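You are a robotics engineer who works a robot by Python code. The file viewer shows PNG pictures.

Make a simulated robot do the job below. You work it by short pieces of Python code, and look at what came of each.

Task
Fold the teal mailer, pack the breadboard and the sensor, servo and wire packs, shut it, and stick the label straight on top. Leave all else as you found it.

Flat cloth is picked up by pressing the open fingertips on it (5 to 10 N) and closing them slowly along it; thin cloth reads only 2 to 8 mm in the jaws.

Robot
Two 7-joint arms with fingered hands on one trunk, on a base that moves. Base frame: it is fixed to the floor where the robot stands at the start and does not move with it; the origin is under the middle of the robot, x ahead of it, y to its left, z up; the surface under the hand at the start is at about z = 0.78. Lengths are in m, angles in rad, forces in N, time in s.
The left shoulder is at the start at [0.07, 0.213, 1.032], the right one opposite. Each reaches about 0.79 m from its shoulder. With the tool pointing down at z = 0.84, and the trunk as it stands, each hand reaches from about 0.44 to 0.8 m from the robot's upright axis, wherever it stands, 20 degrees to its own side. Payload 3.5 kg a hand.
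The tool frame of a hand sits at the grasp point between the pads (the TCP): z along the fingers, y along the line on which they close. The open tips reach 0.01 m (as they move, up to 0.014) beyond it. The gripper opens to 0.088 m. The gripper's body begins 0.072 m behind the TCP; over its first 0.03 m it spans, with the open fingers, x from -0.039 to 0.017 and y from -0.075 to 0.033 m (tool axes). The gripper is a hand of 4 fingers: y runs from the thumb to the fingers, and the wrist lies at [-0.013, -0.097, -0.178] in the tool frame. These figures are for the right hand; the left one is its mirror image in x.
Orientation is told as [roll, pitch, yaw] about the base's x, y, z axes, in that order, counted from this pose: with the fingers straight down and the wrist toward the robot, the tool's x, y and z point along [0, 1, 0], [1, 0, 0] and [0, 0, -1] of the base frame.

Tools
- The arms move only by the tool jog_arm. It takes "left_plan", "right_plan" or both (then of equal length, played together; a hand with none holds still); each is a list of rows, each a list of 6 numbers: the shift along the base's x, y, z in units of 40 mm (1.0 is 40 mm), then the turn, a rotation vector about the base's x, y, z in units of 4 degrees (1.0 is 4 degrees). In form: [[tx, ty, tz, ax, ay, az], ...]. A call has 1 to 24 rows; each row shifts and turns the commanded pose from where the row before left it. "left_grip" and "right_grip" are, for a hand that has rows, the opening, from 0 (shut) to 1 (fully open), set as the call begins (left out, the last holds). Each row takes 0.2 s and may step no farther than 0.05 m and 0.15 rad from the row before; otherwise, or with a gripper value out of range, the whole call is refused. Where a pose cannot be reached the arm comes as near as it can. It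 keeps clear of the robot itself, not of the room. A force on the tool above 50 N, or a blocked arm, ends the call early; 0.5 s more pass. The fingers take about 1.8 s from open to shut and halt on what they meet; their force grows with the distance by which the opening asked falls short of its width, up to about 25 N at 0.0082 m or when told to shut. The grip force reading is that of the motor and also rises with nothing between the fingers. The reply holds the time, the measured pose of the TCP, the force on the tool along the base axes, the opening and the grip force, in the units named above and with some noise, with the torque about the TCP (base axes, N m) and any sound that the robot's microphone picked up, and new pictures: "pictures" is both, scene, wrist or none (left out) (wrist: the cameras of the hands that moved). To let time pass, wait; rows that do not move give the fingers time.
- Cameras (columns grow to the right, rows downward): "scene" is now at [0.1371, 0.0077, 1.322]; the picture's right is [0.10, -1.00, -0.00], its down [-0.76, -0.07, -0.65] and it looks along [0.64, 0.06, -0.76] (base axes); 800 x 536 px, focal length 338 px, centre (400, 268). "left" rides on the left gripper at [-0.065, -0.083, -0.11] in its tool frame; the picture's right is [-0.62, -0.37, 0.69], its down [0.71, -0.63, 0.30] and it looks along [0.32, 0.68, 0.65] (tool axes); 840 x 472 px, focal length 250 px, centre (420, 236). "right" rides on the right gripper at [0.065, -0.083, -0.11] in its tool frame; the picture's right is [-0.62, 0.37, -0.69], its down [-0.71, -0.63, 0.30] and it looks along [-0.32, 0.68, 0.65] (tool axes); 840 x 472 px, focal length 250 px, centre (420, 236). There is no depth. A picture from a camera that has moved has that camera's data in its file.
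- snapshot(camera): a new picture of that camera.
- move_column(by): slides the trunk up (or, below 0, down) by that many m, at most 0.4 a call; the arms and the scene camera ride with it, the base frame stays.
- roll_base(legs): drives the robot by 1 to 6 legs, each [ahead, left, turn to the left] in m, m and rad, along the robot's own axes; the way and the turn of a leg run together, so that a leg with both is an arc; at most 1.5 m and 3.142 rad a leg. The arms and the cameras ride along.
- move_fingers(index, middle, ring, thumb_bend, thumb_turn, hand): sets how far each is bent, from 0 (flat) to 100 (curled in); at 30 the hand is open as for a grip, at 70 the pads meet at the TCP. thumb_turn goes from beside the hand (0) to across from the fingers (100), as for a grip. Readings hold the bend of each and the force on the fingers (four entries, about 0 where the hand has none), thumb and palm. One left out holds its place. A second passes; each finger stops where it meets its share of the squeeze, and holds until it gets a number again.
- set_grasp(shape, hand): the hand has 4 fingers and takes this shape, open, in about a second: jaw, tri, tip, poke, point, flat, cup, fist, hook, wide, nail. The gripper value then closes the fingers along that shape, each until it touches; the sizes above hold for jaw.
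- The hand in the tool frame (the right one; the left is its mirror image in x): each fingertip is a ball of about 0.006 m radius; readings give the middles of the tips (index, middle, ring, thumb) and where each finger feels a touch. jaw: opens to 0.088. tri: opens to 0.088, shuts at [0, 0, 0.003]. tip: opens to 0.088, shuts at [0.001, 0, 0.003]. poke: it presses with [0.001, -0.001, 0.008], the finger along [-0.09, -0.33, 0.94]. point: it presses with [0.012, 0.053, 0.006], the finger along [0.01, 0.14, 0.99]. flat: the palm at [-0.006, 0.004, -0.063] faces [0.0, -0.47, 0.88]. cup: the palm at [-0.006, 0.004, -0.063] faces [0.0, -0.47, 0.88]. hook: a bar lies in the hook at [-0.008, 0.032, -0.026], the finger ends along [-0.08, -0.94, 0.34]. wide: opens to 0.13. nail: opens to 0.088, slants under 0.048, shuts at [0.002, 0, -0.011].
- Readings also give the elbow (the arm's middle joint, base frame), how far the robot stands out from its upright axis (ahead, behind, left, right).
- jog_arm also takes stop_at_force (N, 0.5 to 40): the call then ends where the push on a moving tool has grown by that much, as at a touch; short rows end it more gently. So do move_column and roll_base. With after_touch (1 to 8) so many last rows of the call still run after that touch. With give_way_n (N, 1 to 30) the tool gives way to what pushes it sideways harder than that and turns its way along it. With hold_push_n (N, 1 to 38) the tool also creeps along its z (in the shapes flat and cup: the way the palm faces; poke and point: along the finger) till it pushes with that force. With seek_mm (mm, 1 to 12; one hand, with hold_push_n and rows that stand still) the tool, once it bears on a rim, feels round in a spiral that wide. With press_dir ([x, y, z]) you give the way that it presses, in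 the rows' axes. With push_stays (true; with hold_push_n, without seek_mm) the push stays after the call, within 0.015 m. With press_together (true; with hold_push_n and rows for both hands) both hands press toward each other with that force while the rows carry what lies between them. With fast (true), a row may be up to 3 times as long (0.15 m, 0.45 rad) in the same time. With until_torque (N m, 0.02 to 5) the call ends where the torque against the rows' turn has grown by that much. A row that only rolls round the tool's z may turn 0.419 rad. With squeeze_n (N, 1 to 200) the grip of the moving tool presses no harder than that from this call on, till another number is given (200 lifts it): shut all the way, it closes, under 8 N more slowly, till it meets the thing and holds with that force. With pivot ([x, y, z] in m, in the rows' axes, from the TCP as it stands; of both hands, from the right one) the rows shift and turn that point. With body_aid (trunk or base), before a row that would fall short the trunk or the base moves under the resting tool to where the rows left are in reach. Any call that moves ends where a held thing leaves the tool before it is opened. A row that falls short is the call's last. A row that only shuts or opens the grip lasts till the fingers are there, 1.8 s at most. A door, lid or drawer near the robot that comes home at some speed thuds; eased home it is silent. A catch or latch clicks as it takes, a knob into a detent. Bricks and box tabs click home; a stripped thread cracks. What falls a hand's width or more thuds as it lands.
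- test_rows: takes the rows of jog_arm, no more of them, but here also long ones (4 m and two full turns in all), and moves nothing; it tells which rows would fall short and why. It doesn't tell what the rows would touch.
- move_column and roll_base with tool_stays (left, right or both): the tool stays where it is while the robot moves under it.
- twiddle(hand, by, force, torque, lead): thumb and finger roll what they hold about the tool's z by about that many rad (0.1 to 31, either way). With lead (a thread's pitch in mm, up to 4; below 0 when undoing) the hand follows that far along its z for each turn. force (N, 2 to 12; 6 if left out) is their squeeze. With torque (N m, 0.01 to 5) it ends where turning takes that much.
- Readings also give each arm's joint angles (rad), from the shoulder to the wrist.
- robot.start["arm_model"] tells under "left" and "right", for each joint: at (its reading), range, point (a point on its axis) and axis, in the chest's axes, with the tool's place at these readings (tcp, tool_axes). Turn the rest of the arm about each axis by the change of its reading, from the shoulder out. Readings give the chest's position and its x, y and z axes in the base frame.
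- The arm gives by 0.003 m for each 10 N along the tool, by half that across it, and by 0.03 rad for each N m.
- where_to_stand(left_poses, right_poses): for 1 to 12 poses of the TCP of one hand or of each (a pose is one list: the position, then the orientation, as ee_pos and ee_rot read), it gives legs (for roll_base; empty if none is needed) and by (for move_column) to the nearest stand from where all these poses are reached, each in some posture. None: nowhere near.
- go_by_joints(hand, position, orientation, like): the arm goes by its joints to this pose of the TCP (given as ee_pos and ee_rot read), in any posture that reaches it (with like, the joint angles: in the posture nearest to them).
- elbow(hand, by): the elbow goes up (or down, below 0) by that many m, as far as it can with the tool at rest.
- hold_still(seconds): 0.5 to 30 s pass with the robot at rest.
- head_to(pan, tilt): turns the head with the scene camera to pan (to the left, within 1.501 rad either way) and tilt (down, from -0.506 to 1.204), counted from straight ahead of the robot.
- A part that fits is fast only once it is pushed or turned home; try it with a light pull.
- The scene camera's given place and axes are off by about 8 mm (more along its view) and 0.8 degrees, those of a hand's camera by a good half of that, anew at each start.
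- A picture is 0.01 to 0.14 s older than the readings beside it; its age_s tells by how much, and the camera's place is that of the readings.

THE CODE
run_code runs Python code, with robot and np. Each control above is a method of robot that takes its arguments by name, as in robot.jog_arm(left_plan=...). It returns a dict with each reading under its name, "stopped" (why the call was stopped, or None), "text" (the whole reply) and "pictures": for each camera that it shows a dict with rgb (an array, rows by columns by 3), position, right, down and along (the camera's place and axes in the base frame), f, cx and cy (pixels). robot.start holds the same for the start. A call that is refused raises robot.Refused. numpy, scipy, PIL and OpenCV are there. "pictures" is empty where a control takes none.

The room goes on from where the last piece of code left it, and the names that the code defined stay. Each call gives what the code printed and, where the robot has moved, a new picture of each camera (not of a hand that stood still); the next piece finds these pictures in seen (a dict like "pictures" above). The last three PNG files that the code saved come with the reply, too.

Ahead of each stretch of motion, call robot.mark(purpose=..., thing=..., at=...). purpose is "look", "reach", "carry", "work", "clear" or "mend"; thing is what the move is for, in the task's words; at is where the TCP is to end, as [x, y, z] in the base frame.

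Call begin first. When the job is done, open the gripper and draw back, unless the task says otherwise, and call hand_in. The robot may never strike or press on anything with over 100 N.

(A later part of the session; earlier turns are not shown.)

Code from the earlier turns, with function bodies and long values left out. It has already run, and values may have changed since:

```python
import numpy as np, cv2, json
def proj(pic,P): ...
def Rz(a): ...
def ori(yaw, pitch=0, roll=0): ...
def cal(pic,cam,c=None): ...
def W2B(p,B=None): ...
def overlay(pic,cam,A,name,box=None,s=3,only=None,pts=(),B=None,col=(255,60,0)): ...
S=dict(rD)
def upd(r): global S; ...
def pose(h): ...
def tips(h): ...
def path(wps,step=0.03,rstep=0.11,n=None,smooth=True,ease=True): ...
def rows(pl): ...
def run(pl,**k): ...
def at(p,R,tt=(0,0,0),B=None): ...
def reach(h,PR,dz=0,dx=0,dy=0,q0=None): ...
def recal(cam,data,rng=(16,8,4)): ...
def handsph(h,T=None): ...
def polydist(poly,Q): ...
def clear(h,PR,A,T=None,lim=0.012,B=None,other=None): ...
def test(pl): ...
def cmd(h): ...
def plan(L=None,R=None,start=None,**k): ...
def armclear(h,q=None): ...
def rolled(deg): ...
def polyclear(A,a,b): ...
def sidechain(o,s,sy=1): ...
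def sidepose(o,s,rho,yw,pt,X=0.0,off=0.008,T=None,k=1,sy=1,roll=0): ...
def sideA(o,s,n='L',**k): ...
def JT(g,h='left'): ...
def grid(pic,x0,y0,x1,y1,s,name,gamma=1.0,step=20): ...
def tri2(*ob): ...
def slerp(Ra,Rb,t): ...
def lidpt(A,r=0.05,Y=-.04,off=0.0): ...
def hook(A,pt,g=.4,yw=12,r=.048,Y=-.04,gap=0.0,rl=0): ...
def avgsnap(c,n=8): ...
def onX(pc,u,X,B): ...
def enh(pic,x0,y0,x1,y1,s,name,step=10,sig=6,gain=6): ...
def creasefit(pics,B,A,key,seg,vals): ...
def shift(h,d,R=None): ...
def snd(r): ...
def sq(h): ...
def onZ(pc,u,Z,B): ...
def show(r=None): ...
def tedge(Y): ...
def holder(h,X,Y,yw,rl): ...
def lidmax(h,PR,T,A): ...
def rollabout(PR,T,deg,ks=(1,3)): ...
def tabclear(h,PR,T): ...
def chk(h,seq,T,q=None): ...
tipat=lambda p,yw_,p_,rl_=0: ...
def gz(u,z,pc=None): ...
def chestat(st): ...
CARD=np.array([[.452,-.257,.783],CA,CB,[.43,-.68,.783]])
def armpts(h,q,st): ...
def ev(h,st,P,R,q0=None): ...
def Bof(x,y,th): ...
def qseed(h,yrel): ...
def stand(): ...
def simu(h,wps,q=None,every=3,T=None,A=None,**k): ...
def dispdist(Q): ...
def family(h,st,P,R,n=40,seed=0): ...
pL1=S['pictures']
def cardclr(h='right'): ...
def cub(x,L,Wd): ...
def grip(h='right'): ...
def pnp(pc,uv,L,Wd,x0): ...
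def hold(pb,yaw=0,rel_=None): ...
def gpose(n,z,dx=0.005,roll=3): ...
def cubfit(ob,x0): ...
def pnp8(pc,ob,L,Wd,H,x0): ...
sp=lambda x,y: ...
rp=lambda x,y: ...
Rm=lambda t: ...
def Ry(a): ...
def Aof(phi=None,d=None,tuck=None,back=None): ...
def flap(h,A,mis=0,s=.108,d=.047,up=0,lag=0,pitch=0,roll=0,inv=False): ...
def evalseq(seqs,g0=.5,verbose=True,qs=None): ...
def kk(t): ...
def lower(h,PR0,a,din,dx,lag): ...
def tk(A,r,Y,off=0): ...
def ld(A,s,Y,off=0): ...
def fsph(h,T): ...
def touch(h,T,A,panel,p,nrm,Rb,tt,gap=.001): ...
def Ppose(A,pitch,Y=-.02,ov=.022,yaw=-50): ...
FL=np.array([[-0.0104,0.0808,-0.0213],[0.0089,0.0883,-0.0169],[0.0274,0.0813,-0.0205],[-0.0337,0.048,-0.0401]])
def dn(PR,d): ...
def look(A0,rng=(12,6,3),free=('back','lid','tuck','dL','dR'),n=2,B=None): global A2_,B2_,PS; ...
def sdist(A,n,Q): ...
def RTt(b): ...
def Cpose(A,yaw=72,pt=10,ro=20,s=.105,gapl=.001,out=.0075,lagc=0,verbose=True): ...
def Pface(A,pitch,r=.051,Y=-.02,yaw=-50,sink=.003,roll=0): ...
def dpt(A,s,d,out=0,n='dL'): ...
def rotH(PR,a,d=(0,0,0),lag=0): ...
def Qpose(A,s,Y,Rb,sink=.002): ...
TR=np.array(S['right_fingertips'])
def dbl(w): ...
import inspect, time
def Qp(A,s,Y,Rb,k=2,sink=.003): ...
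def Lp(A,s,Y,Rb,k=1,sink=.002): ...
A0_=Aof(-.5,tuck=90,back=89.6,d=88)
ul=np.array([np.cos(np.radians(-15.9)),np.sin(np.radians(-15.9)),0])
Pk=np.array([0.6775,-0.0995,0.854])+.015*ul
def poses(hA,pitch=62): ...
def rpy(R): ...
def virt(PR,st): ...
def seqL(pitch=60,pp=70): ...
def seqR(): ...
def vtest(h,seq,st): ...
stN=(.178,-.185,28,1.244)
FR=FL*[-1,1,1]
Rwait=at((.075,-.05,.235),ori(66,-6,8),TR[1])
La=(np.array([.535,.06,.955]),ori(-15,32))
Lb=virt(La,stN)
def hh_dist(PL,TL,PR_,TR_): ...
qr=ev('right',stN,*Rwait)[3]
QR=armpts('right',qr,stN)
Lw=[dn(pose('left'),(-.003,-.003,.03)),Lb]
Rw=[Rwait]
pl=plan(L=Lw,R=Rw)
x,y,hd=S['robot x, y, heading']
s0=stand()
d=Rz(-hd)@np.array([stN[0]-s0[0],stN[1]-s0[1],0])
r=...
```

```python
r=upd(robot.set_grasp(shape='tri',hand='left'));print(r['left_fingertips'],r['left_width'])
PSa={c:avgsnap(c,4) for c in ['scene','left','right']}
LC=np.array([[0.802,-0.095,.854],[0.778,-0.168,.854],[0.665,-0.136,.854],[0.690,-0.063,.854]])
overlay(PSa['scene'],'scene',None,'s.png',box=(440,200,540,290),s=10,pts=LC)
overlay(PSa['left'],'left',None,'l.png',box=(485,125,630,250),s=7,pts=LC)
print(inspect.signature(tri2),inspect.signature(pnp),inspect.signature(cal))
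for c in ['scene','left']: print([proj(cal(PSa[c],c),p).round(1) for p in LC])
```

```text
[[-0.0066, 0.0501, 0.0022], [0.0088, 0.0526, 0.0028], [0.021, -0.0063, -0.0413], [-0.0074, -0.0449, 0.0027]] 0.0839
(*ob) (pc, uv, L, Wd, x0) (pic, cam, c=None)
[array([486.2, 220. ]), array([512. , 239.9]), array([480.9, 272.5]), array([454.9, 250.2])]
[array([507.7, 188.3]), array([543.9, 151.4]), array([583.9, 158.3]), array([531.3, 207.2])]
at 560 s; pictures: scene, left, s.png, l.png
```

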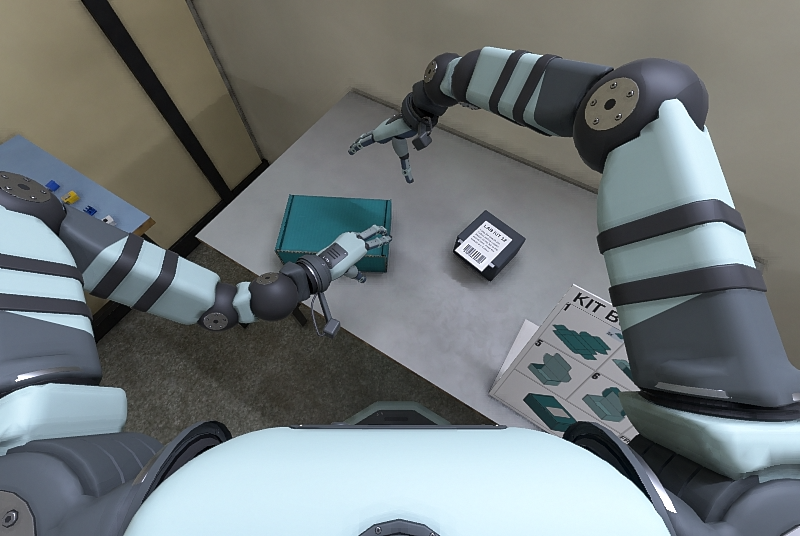

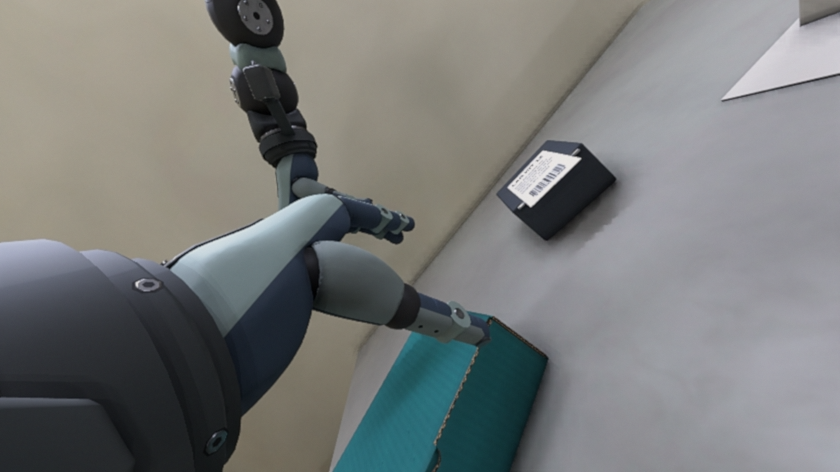

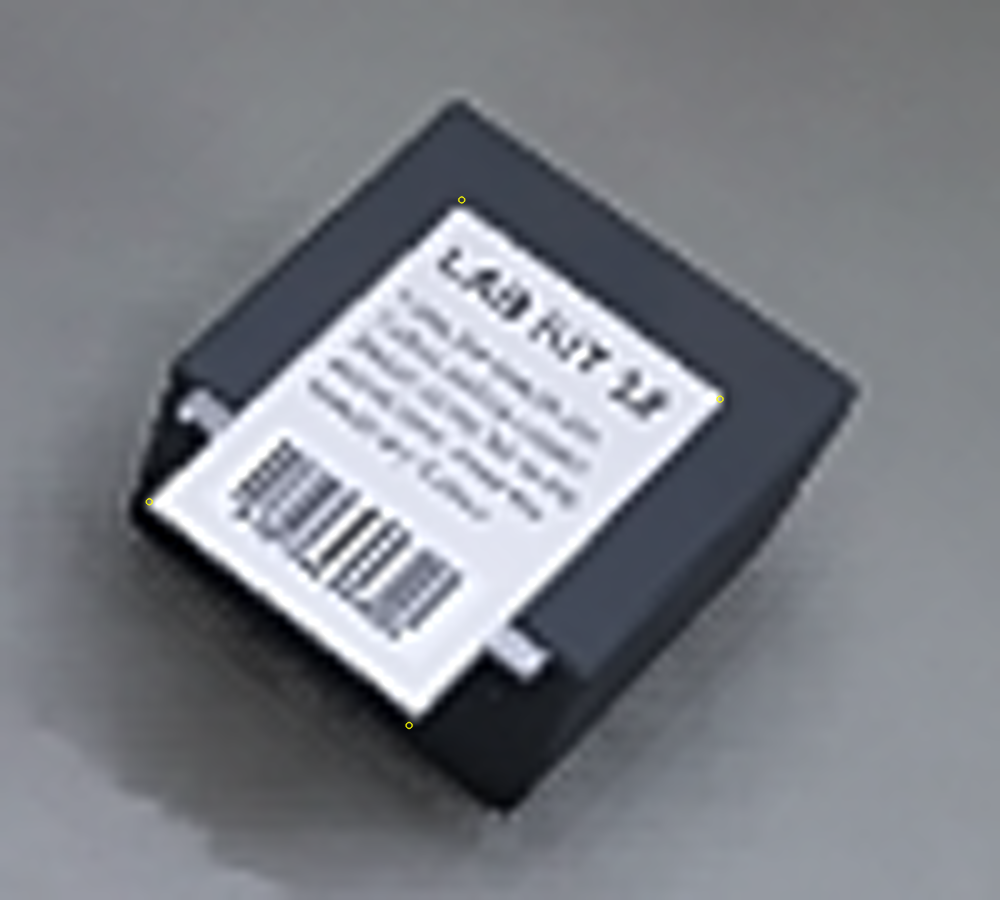

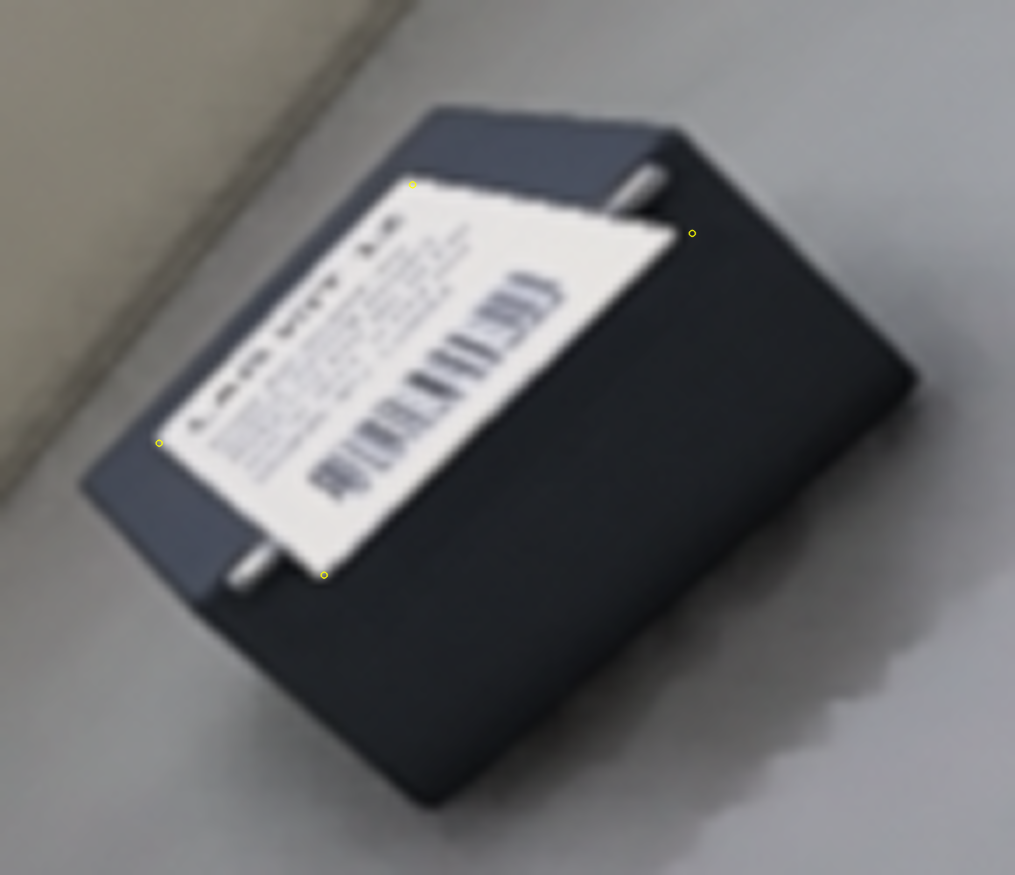

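```python
from scipy.optimize import least_squares
pcs=[cal(PSa['scene'],'scene'),cal(PSa['left'],'left'),cal(pL1['right'],'right')]
UV=[np.array([[486.0,220.6],[512.3,239.9],[481.5,271.8],[455.1,250.5]]),np.array([[156,439],[402,177],[681,232],[320,579]])/7+[485,125],np.array([[615,571],[533,729],[317,587],[467,441]])/1.6]
def tri(pcs,uvs,x0):
    r=least_squares(lambda x:np.concatenate([proj(p,x)-u for p,u in zip(pcs,uvs)]),x0);return r.x,np.abs(r.fun).max()
for i in range(4):
    print(i,*[np.round(v,4) for v in tri(pcs[:2],[u[i] for u in UV[:2]],LC[i])],'|',*[np.round(v,4) for v in tri(pcs,[u[i] for u in UV],LC[i])])
def lab(x):
    R=Rz(x[3]);return x[:3]+np.array([[1,1,0],[1,-1,0],[-1,-1,0],[-1,1,0]])*[x[4]/2,x[5]/2,0]@R.T
for k in [2,3]:
    r=least_squares(lambda x:np.concatenate([(np.array([proj(p,c) for c in lab(x)])-u).ravel() for p,u in zip(pcs[:k],UV[:k])]),[.734,-.115,.854,-.28,.116,.077]);print(r.x.round(4),np.degrees(r.x[3]),np.abs(r.fun).max())
    if k==2: LX=r.x
print('bar',tri(pcs[:2],[[440+18.2,200+41.2],[485+233/7,125+585/7]],[.72,-.06,.85]),tri(pcs[:2],[[440+53.2,200+67.8],[485+663/7,125+177/7]],[.69,-.16,.85]))
print('disp corner',tri(pcs[:2],[[440+17.2,200+36.6],[485+200/7,125+603/7]],[.72,-.06,.85]),tri(pcs[:2],[[440+50.7,200+81.5],[485+920/7,125+378/7]],[.69,-.16,.78]))
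N,C,Rr=handsph('left',JT(.3,'left'));print([(n,c.round(3).tolist(),float(r_)) for n,c,r_ in zip(N,C,Rr)])
```

```text
0 [ 0.7989 -0.0947  0.8562] 0.2831 | [ 0.8003 -0.0958  0.8551] 0.7339
1 [ 0.7768 -0.1675  0.8573] 0.4803 | [ 0.7769 -0.1696  0.8567] 1.3966
2 [ 0.6672 -0.1363  0.8545] 0.1095 | [ 0.6689 -0.1377  0.8534] 0.7142
3 [ 0.6904 -0.0625  0.8537] 0.5101 | [ 0.6907 -0.064   0.8526] 1.5568
[ 0.7334 -0.1153  0.8554 -0.2835  0.1169  0.0768] -16.24386768630643 0.8364283998224664
[ 0.7347 -0.1169  0.8539 -0.2842  0.115   0.077 ] -16.283345416172416 1.9567283138339917
bar (array([ 0.7163, -0.0585,  0.8544]), np.float64(0.5977883919621831)) (array([ 0.6912, -0.1552,  0.8511]), np.float64(0.3084171315189792))
disp corner (array([ 0.7259, -0.0534,  0.8535]), np.float64(0.21190456632047017)) (array([ 0.6965, -0.1657,  0.7819]), np.float64(0.49123853347526847))
[('f0', [-0.008, 0.024, -0.057], 0.009), ('f0', [-0.008, 0.027, -0.046], 0.008833333333333334), ('f0', [-0.007, 0.031, -0.036], 0.008666666666666666), ('f0', [-0.007, 0.034, -0.025], 0.0085), ('tip0', [-0.007, 0.034, -0.025], 0.008), ('tip0', [-0.006, 0.03, -0.018], 0.0075), ('tip0', [-0.006, 0.026, -0.01], 0.007), ('tip0', [-0.005, 0.022, -0.003], 0.006500000000000001), ('tip0', [-0.005, 0.019, 0.004], 0.006), ('f1', [0.009, 0.024, -0.057], 0.009), ('f1', [0.009, 0.029, -0.046], 0.008833333333333334), ('f1', [0.009, 0.035, -0.035], 0.008666666666666666), ('f1', [0.009, 0.04, -0.024], 0.0085), ('tip1', [0.009, 0.04, -0.024], 0.008), ('tip1', [0.009, 0.035, -0.017], 0.0075), ('tip1', [0.009, 0.03, -0.01], 0.007), ('tip1', [0.009, 0.025, -0.002], 0.006500000000000001), ('tip1', [0.009, 0.02, 0.005], 0.006), ('f2', [0.026, 0.024, -0.057], 0.009), ('f2', [0.026, 0.029, -0.047], 0.008833333333333334), ('f2', [0.025, 0.033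, -0.036], 0.008666666666666666), ('f2', [0.024, 0.038, -0.026], 0.0085), ('tip2', [0.024, 0.038, -0.026], 0.008), ('tip2', [0.024, 0.033, -0.019], 0.0075), ('tip2', [0.024, 0.029, -0.012], 0.007), ('tip2', [0.023, 0.024, -0.005], 0.006500000000000001), ('tip2', [0.023, 0.02, 0.002], 0.006), ('palm', [-0.004, 0.016, -0.063], 0.014), ('palm', [-0.003, 0.003, -0.073], 0.0155), ('palm', [-0.002, -0.01, -0.082], 0.017), ('palm', [-0.001, -0.022, -0.092], 0.018500000000000003), ('palm', [-0.0, -0.035, -0.102], 0.02), ('palm', [0.009, 0.016, -0.063], 0.014), ('palm', [0.009, 0.003, -0.073], 0.0155), ('palm', [0.009, -0.01, -0.082], 0.017), ('palm', [0.009, -0.022, -0.092], 0.018500000000000003), ('palm', [0.009, -0.035, -0.102], 0.02), ('palm', [0.023, 0.016, -0.063], 0.014), ('palm', [0.022, 0.003, -0.073], 0.0155), ('palm', [0.021, -0.01, -0.082], 0.017), ('palm', [0.02, -0.022, -0.092], 0.018500000000000003), ('palm', [0.019, -0.035, -0.102], 0.02), ('thb', [-0.002, -0.022, -0.07], 0.015), ('thb', [-0.002, -0.025, -0.056], 0.013), ('thb', [-0.001, -0.028, -0.043], 0.011), ('thb', [-0.001, -0.031, -0.029], 0.009), ('tip3', [-0.001, -0.031, -0.029], 0.008), ('tip3', [-0.001, -0.027, -0.018], 0.007333333333333333), ('tip3', [-0.0, -0.023, -0.007], 0.006666666666666667), ('tip3', [0.0, -0.02, 0.004], 0.006), ('cuff', [0.013, -0.055, -0.122], 0.034), ('cuff', [0.013, -0.069, -0.141], 0.036000000000000004), ('cuff', [0.013, -0.083, -0.159], 0.038), ('cuff', [0.013, -0.097, -0.178], 0.04), ('cam', [-0.068, -0.09, -0.117], 0.018), ('cam', [-0.052, -0.083, -0.123], 0.014666666666666666), ('cam', [-0.036, -0.077, -0.129], 0.011333333333333334), ('cam', [-0.02, -0.07, -0.135], 0.008)]
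at 560 s; pictures: none, as the robot has not moved
```

```python
ya=-16.3;ul=np.array([np.cos(np.radians(ya)),np.sin(np.radians(ya)),0]);vl=np.array([-ul[1],ul[0],0])
Ln=np.array([.7338,-.1158,.8548])-.058*ul
Pk=Ln+.010*ul+[0,0,.001];Rk=ori(ya,61)
Lw=[(np.array([.585,-.035,.905]),ori(-16,48)),(Pk-.04*ul,Rk)]
simu('left',[cmd('left')]+Lw,every=2,T=JT(.5,'left'),A=A0_)
pl=plan(L=Lw)
if test(pl):
    robot.mark(purpose='reach',thing='label',at=Lw[-1][0].tolist())
    r=run(pl,left_grip=.36);print(r['left_fingertips'],pose('left')[0]-Lw[-1][0])
    PSb={c:avgsnap(c,3) for c in ['scene','left']}
    LC=lab([.7338,-.1158,.8548,np.radians(ya),.116,.077])
    overlay(PSb['left'],'left',None,'l.png',box=(300,80,600,380),s=3,pts=list(LC)+list(tips('left')))
    overlay(PSb['scene'],'scene',None,'s.png',box=(380,190,540,350),s=6,pts=list(LC)+list(tips('left')))
```

```text
0 [0.535 0.059 0.956] m0.29 card 0.360 hand-card 0.306 disp 0.191 body 0.14 el [0.28 0.29 1.25] [ 1.69  0.62  0.4   2.23 -0.91  0.61 -1.91] 
2 [0.549 0.024 0.94 ] m0.37 card 0.322 hand-card 0.270 disp 0.161 body 0.13 el [0.28 0.29 1.18] [ 1.39  0.62  0.64  2.14 -0.98  0.59 -2.13] 
4 [ 0.573 -0.019  0.916] m0.50 card 0.271 hand-card 0.225 disp 0.119 body 0.11 el [0.27 0.26 1.09] [ 1.02  0.56  0.96  1.95 -0.97  0.45 -2.32] 
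6 [ 0.603 -0.055  0.89 ] m0.50 card 0.225 hand-card 0.174 disp 0.077 body 0.10 el [0.27 0.21 1.04] [ 0.79  0.41  1.15  1.67 -0.97  0.26 -2.37] 
8 [ 0.64  -0.085  0.862] m0.50 card 0.189 hand-card 0.132 disp 0.029 body 0.07 el [0.27 0.14 1.  ] [ 0.63  0.21  1.29  1.27 -0.97  0.01 -2.3 ] 
9 [ 0.649 -0.091  0.856] m0.50 card 0.183 hand-card 0.126 disp 0.019 body 0.06 el [0.27 0.12 0.99] [ 0.59  0.15  1.32  1.15 -0.97 -0.06 -2.27] 
9 rows: ok
t 562.8 stopped: None
  left B [-0.0966 -0.2845  0.074 ] F [-0.7 -0.  -0.3] w 0.0303 ff [0.0, 0.0, 0.0, 0.0, 0.0, 0.0] q [ 0.81  0.03  0.83  1.05 -1.25  0.29 -1.99]
  right B [ 0.0329 -0.1294  0.2308] F [-0.1  0.5 -0.7] w 0.1143 ff [0.1, 0.1, 0.1, 0.0, 0.0, 0.0] q [ 1.92  0.    0.58  1.    0.05 -0.74 -0.95]
[[-0.0072, 0.0213, 0.0034], [0.0066, 0.022, 0.0029], [0.0211, -0.0062, -0.0472], [-0.001, -0.0218, 0.0029]] [0.0018 0.0004 0.001 ]
at 563 s; pictures: scene, left, l.png, s.png
```

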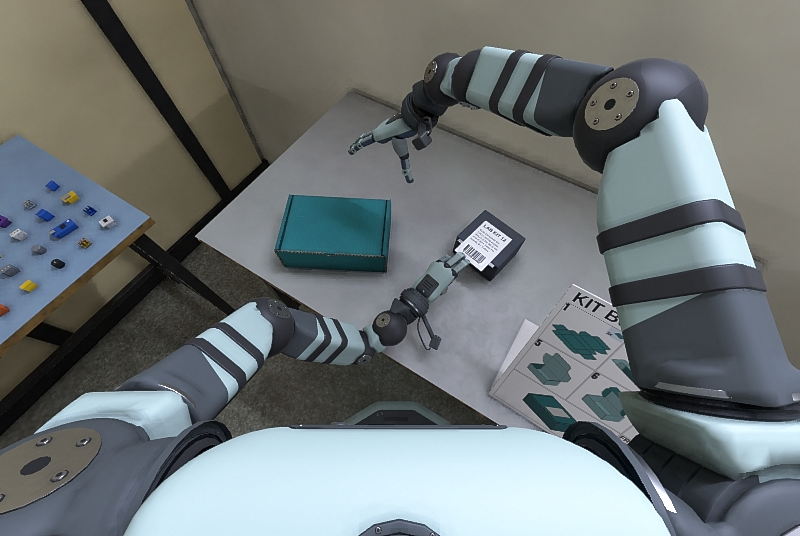

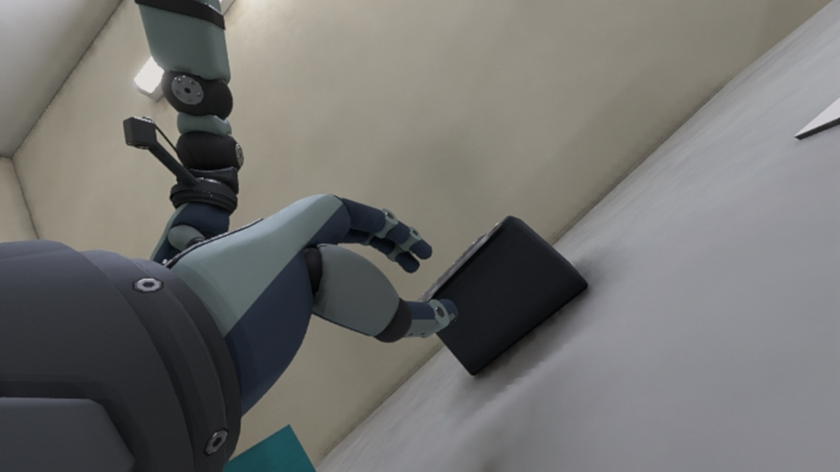

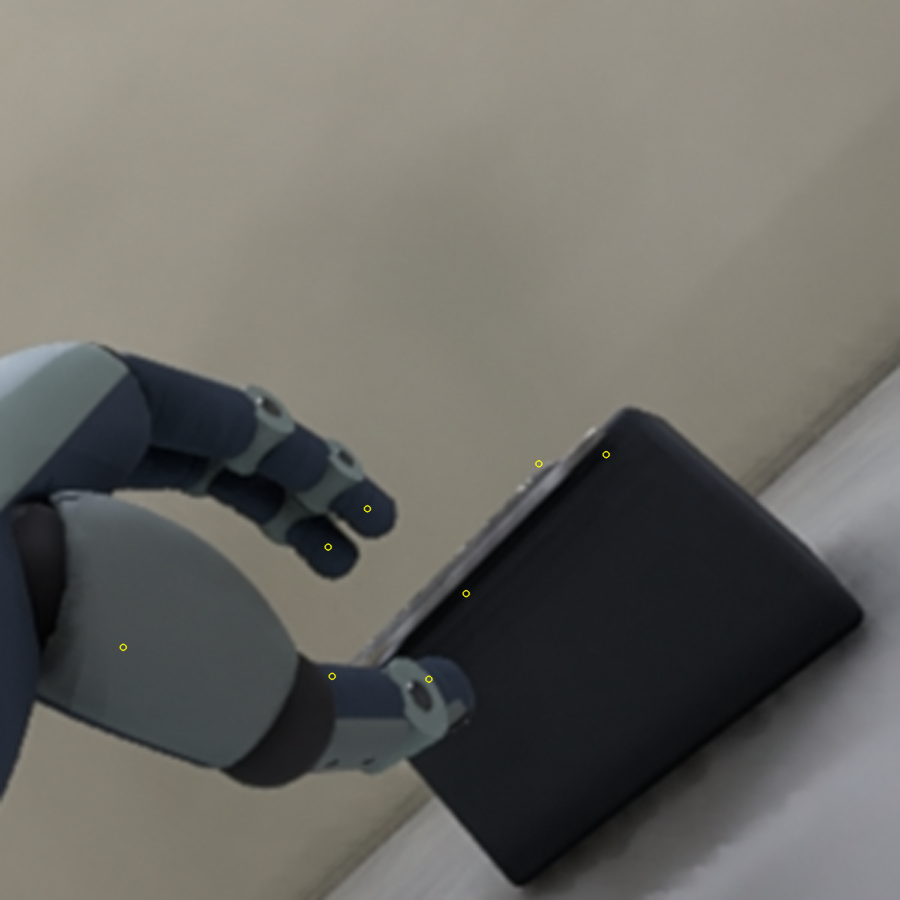

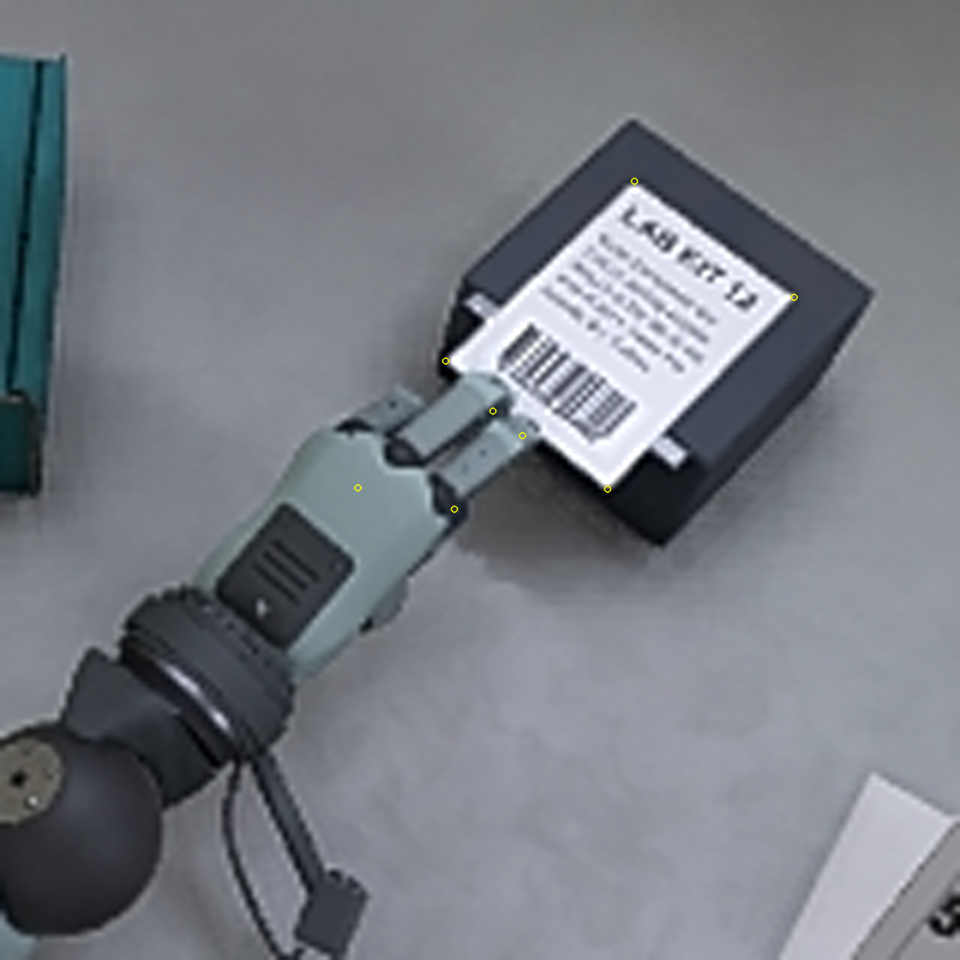

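```python
pl=plan(L=[(Pk,Rk)],n=5)
robot.mark(purpose='reach',thing='label',at=Pk.tolist())
r=run(pl);print(pose('left')[0]-Pk,r['left_touch'])
if not r['stopped'] and max(r['left_finger forces'])<1:
    r=upd(robot.jog_arm(left_plan=[[0]*6],left_grip=0,squeeze_n=12));show(r);print(r['left_fingertips'],r['left_touch'],r['left_finger_force'])
PSb={c:avgsnap(c,3) for c in ['scene','left']}
overlay(PSb['left'],'left',None,'l.png',box=(300,130,600,400),s=3.5,pts=list(LC))
overlay(PSb['scene'],'scene',None,'s.png',box=(400,190,540,330),s=6,pts=list(LC))
```

```text
t 564.0 stopped: None
  left B [-0.0685 -0.3118  0.0713] F [ 0.6 -0.6  0.3] w 0.0303 ff [0.1, 0.0, 0.1, 0.1, 0.1, 0.1] q [ 0.78 -0.07  0.88  0.83 -1.15  0.25 -1.87]
  right B [ 0.033  -0.1296  0.2308] F [ 0.  -0.2  0.1] w 0.1143 ff [0.0, 0.0, 0.0, 0.0, 0.0, 0.1] q [ 1.92  0.    0.58  1.    0.05 -0.74 -0.95]
Traceback (most recent call last):
  File "code226", line 4, in <module>
    r=run(pl);print(pose('left')[0]-Pk,r['left_touch'])
                                       ~^^^^^^^^^^^^^^
KeyError: 'left_touch'
at 564 s; pictures: scene, left
```

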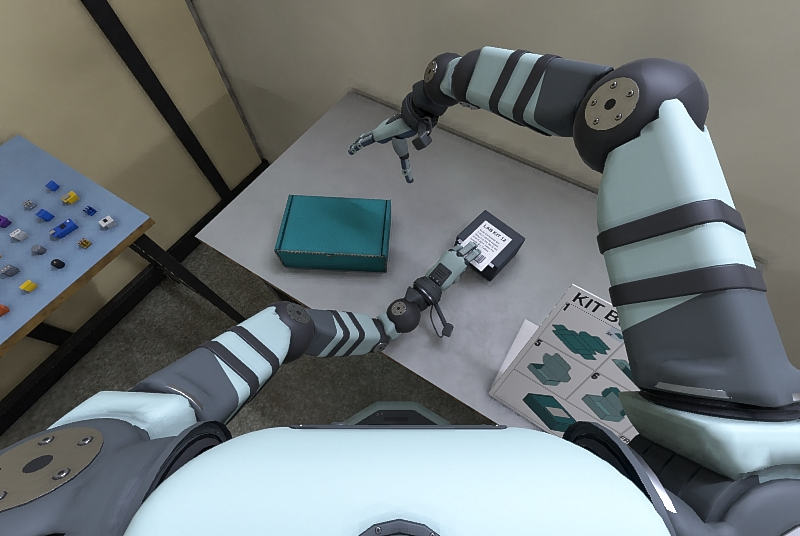

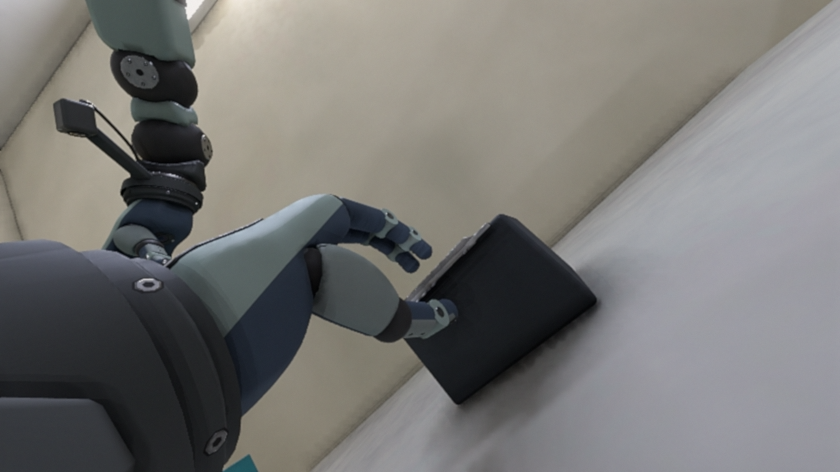

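```python
print(pose('left')[0]-Pk)
r=upd(robot.jog_arm(left_plan=[[0]*6],left_grip=0,squeeze_n=12));show(r);print(r['left_fingertips'],r.get('left_touch'),r['left_finger_force'])
PSb={c:avgsnap(c,3) for c in ['scene','left']}
overlay(PSb['left'],'left',None,'l.png',box=(300,130,600,400),s=3.5,pts=list(LC))
overlay(PSb['scene'],'scene',None,'s.png',box=(400,190,540,330),s=6,pts=list(LC))
```

```text
[ 0.0004 -0.0013 -0.0017]
t 566.1 stopped: None left_mean force: [-0.13, -0.08, 1.83] right_mean force: [0.09, -0.05, -0.03]
  left B [-0.0683 -0.3112  0.0746] F [-0.2  0.1  4.5] w 0.0002 ff [10.7, 5.2, 0.0, 0.0, 10.0, 0.0] q [ 0.79 -0.07  0.88  0.83 -1.16  0.25 -1.87]
  right B [ 0.0327 -0.1294  0.2309] F [-0.3 -0.5 -0.3] w 0.1143 ff [0.0, 0.0, 0.0, 0.1, 0.1, 0.1] q [ 1.92 -0.    0.58  1.    0.05 -0.74 -0.95]
[[-0.0065, 0.0053, 0.0041], [0.0075, 0.006, 0.0028], [0.0199, -0.0056, -0.0516], [0.0003, -0.0063, 0.0023]] [[-0.008, 0.0021, 0.006], [0.0046, 0.0024, 0.0079], None, [0.0009, -0.0028, -0.0041]] 11.6
at 566 s; pictures: scene, left, l.png, s.png
```

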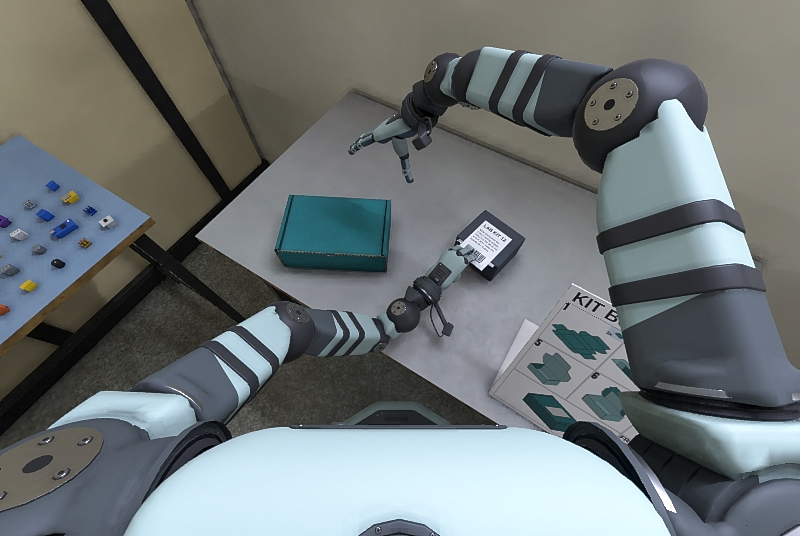

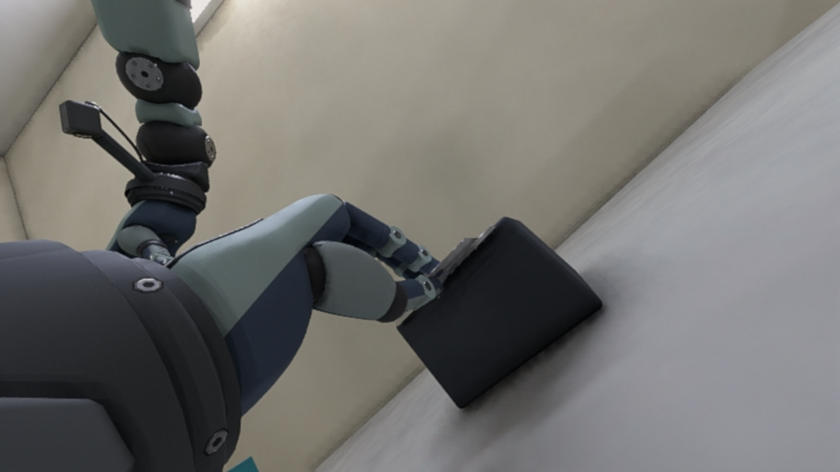

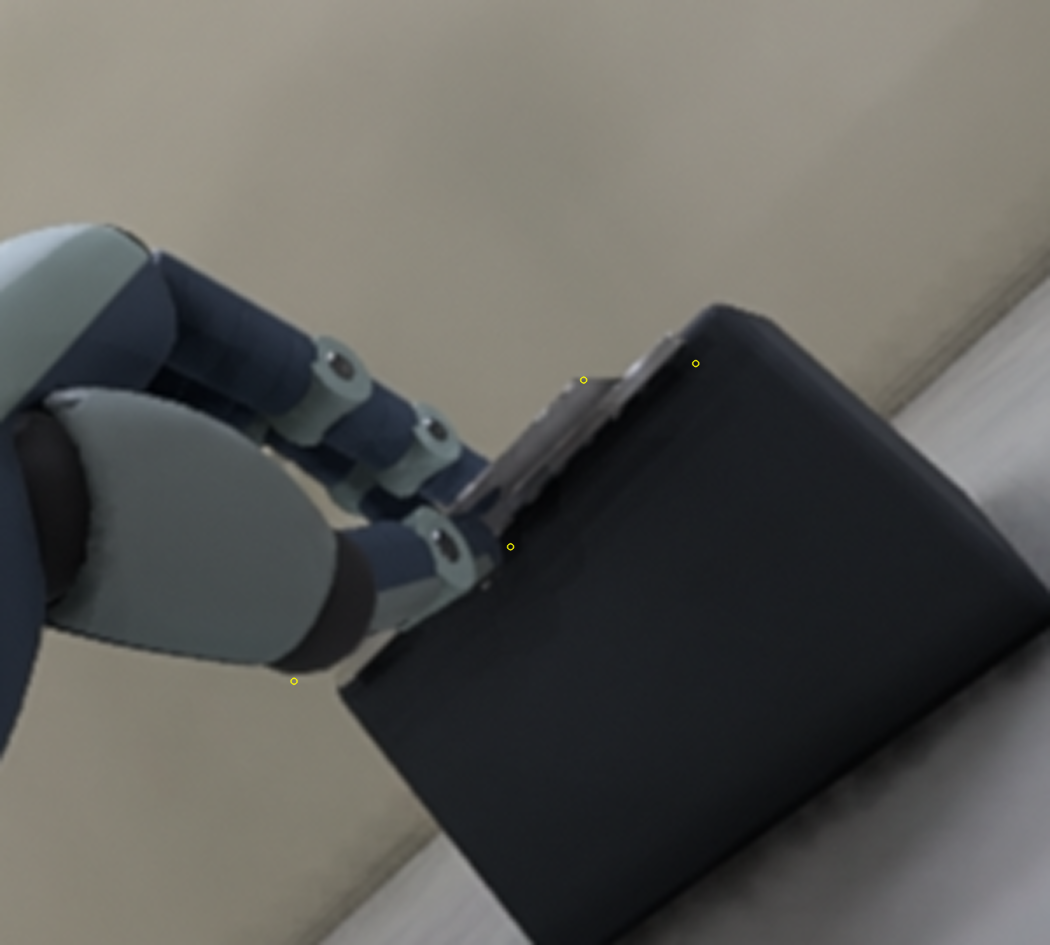

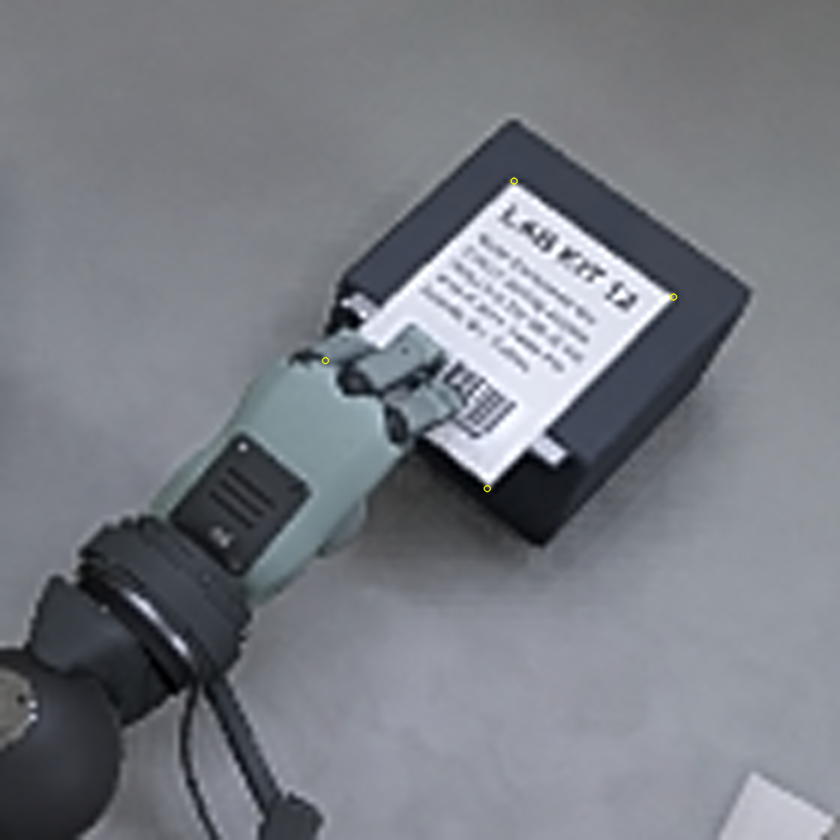

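```python
P0,R0_=pose('left')
tg=(P0-.022*ul+[0,0,.005],R0_)
robot.mark(purpose='work',thing='label',at=(P0-.09*ul+[0,0,.03]).tolist())
r=run(plan(L=[tg],n=5),stop_at_force=8);print(pose('left')[0]-P0,r['left_fingertips'],r.get('left_touch'),r['left_finger_force'],r.get('heard'))
PSb={c:avgsnap(c,2) for c in ['scene','left']}
overlay(PSb['left'],'left',None,'l.png',box=(300,130,620,420),s=3.3)
overlay(PSb['scene'],'scene',None,'s.png',box=(400,190,540,330),s=6,pts=list(LC))
```

```text
t 567.2 stopped: stopped in row 3 (left hand): the force on the tool changed by as much as was asked; the commanded pose now lies on the row's line, as far along as the tool got
  left B [-0.0695 -0.3095  0.0773] F [ 0.7 -1.   3.6] w 0.0002 ff [6.9, 5.9, 0.1, 0.0, 9.1, 0.0] q [ 0.79 -0.06  0.87  0.85 -1.17  0.26 -1.87]
  right B [ 0.0326 -0.1293  0.2308] F [-0.7 -0.6 -0.6] w 0.1143 ff [0.0, 0.0, 0.0, 0.1, 0.0, 0.0] q [ 1.92 -0.    0.58  1.    0.05 -0.74 -0.95]
[-0.0018  0.0011  0.0027] [[-0.0065, 0.0053, 0.0041], [0.0063, 0.0046, 0.0026], [0.0222, -0.0043, -0.0549], [0.0003, -0.0063, 0.0023]] [[-0.0065, 0.0027, 0.0071], [0.0061, 0.002, 0.0068], None, [-0.0004, -0.0023, -0.0018]] 12.0 None
at 567 s; pictures: scene, l.png, s.png
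```

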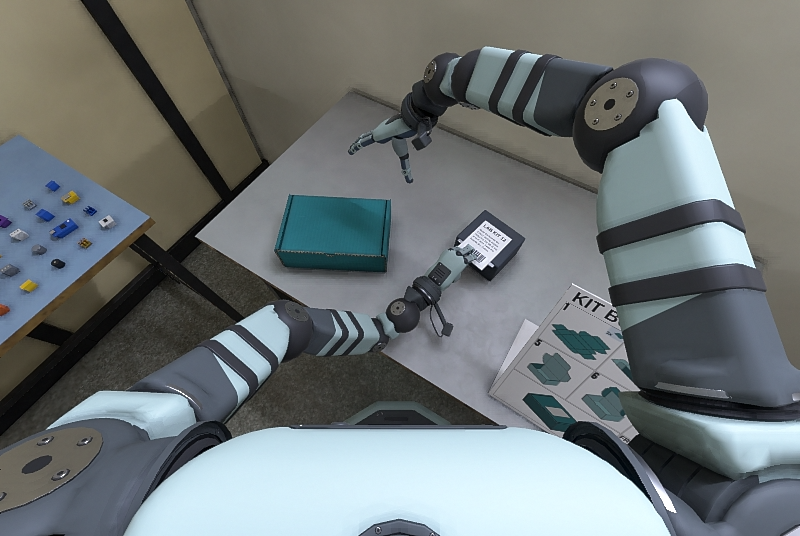

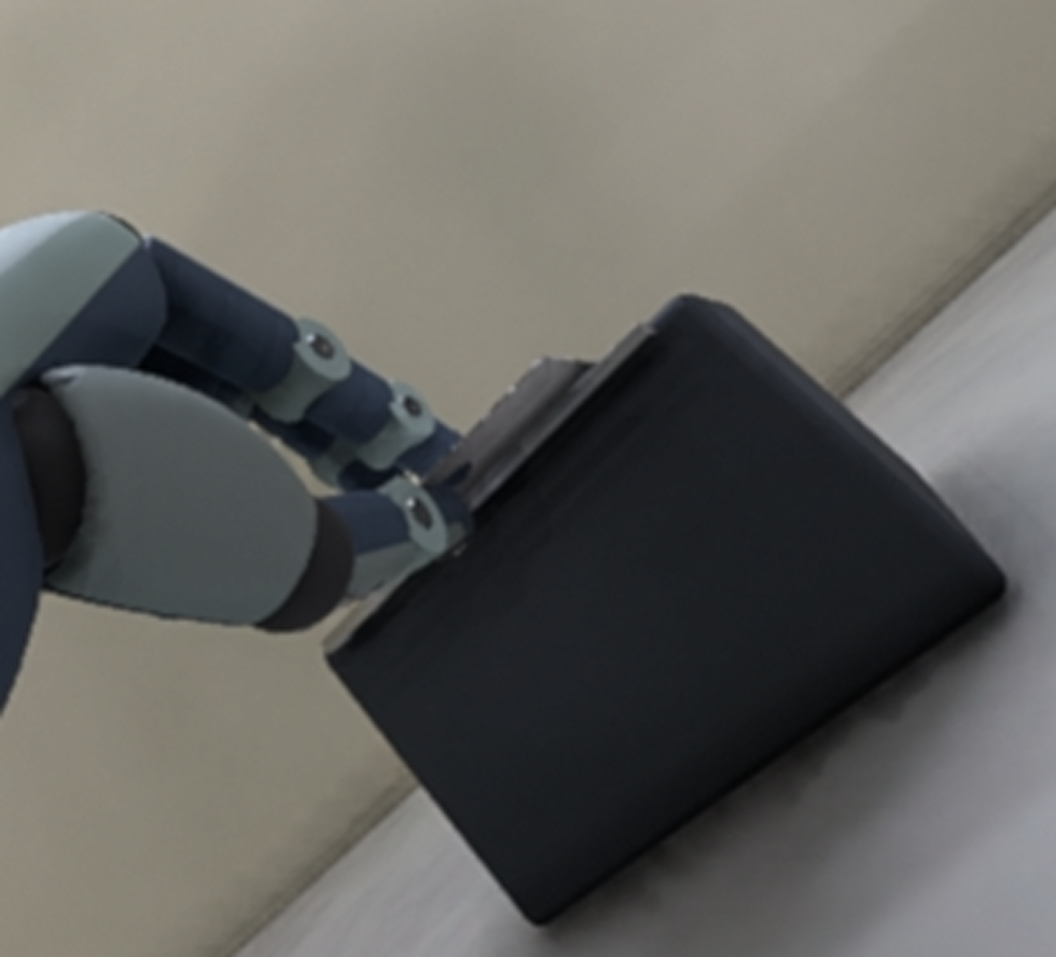

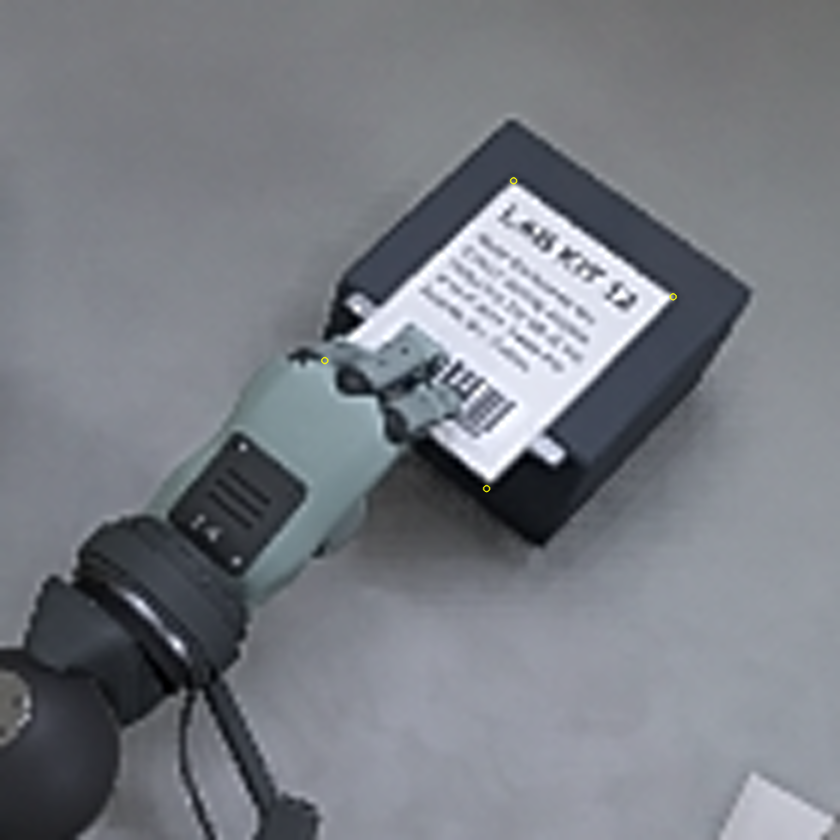

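```python
P1,R1_=pose('left')
tg=(P1+.004*ul+[0,0,.020],R1_)
robot.mark(purpose='work',thing='label',at=(P1+.012*ul+[0,0,.06]).tolist())
r=run(plan(L=[tg],n=5,start={'left':(P1,R1_)}),stop_at_force=10);print(pose('left')[0]-P1,r['left_fingertips'],r.get('left_touch'),r['left_finger_force'],r.get('heard'))
PSb={c:avgsnap(c,2) for c in ['scene','left']}
overlay(PSb['left'],'left',None,'l.png',box=(300,130,660,450),s=3)
overlay(PSb['scene'],'scene',None,'s.png',box=(400,190,540,330),s=6,pts=list(LC))
```

```text
t 568.8 stopped: None
  left B [-0.0657 -0.3143  0.0956] F [-0.4 -2.1 -1.4] w 0.0002 ff [5.3, 3.4, 0.0, 0.1, 8.8, 0.0] q [ 0.87 -0.03  0.87  0.98 -1.16  0.32 -1.92]
  right B [ 0.0315 -0.1304  0.2309] F [0.4 0.1 0.1] w 0.1143 ff [0.2, 0.0, 0.0, 0.0, 0.1, 0.1] q [ 1.92  0.    0.58  1.    0.05 -0.74 -0.95]
[ 0.0055 -0.0027  0.0183] [[-0.0068, 0.0038, 0.004], [0.0081, 0.0036, 0.0024], [0.0222, -0.0043, -0.0549], [0.0003, -0.0063, 0.0023]] [[-0.0067, 0.0003, 0.0051], [0.0088, 0.0003, 0.0029], None, [-0.0007, -0.0002, 0.0013]] 12.3 None
at 569 s; pictures: scene, left, l.png, s.png
```

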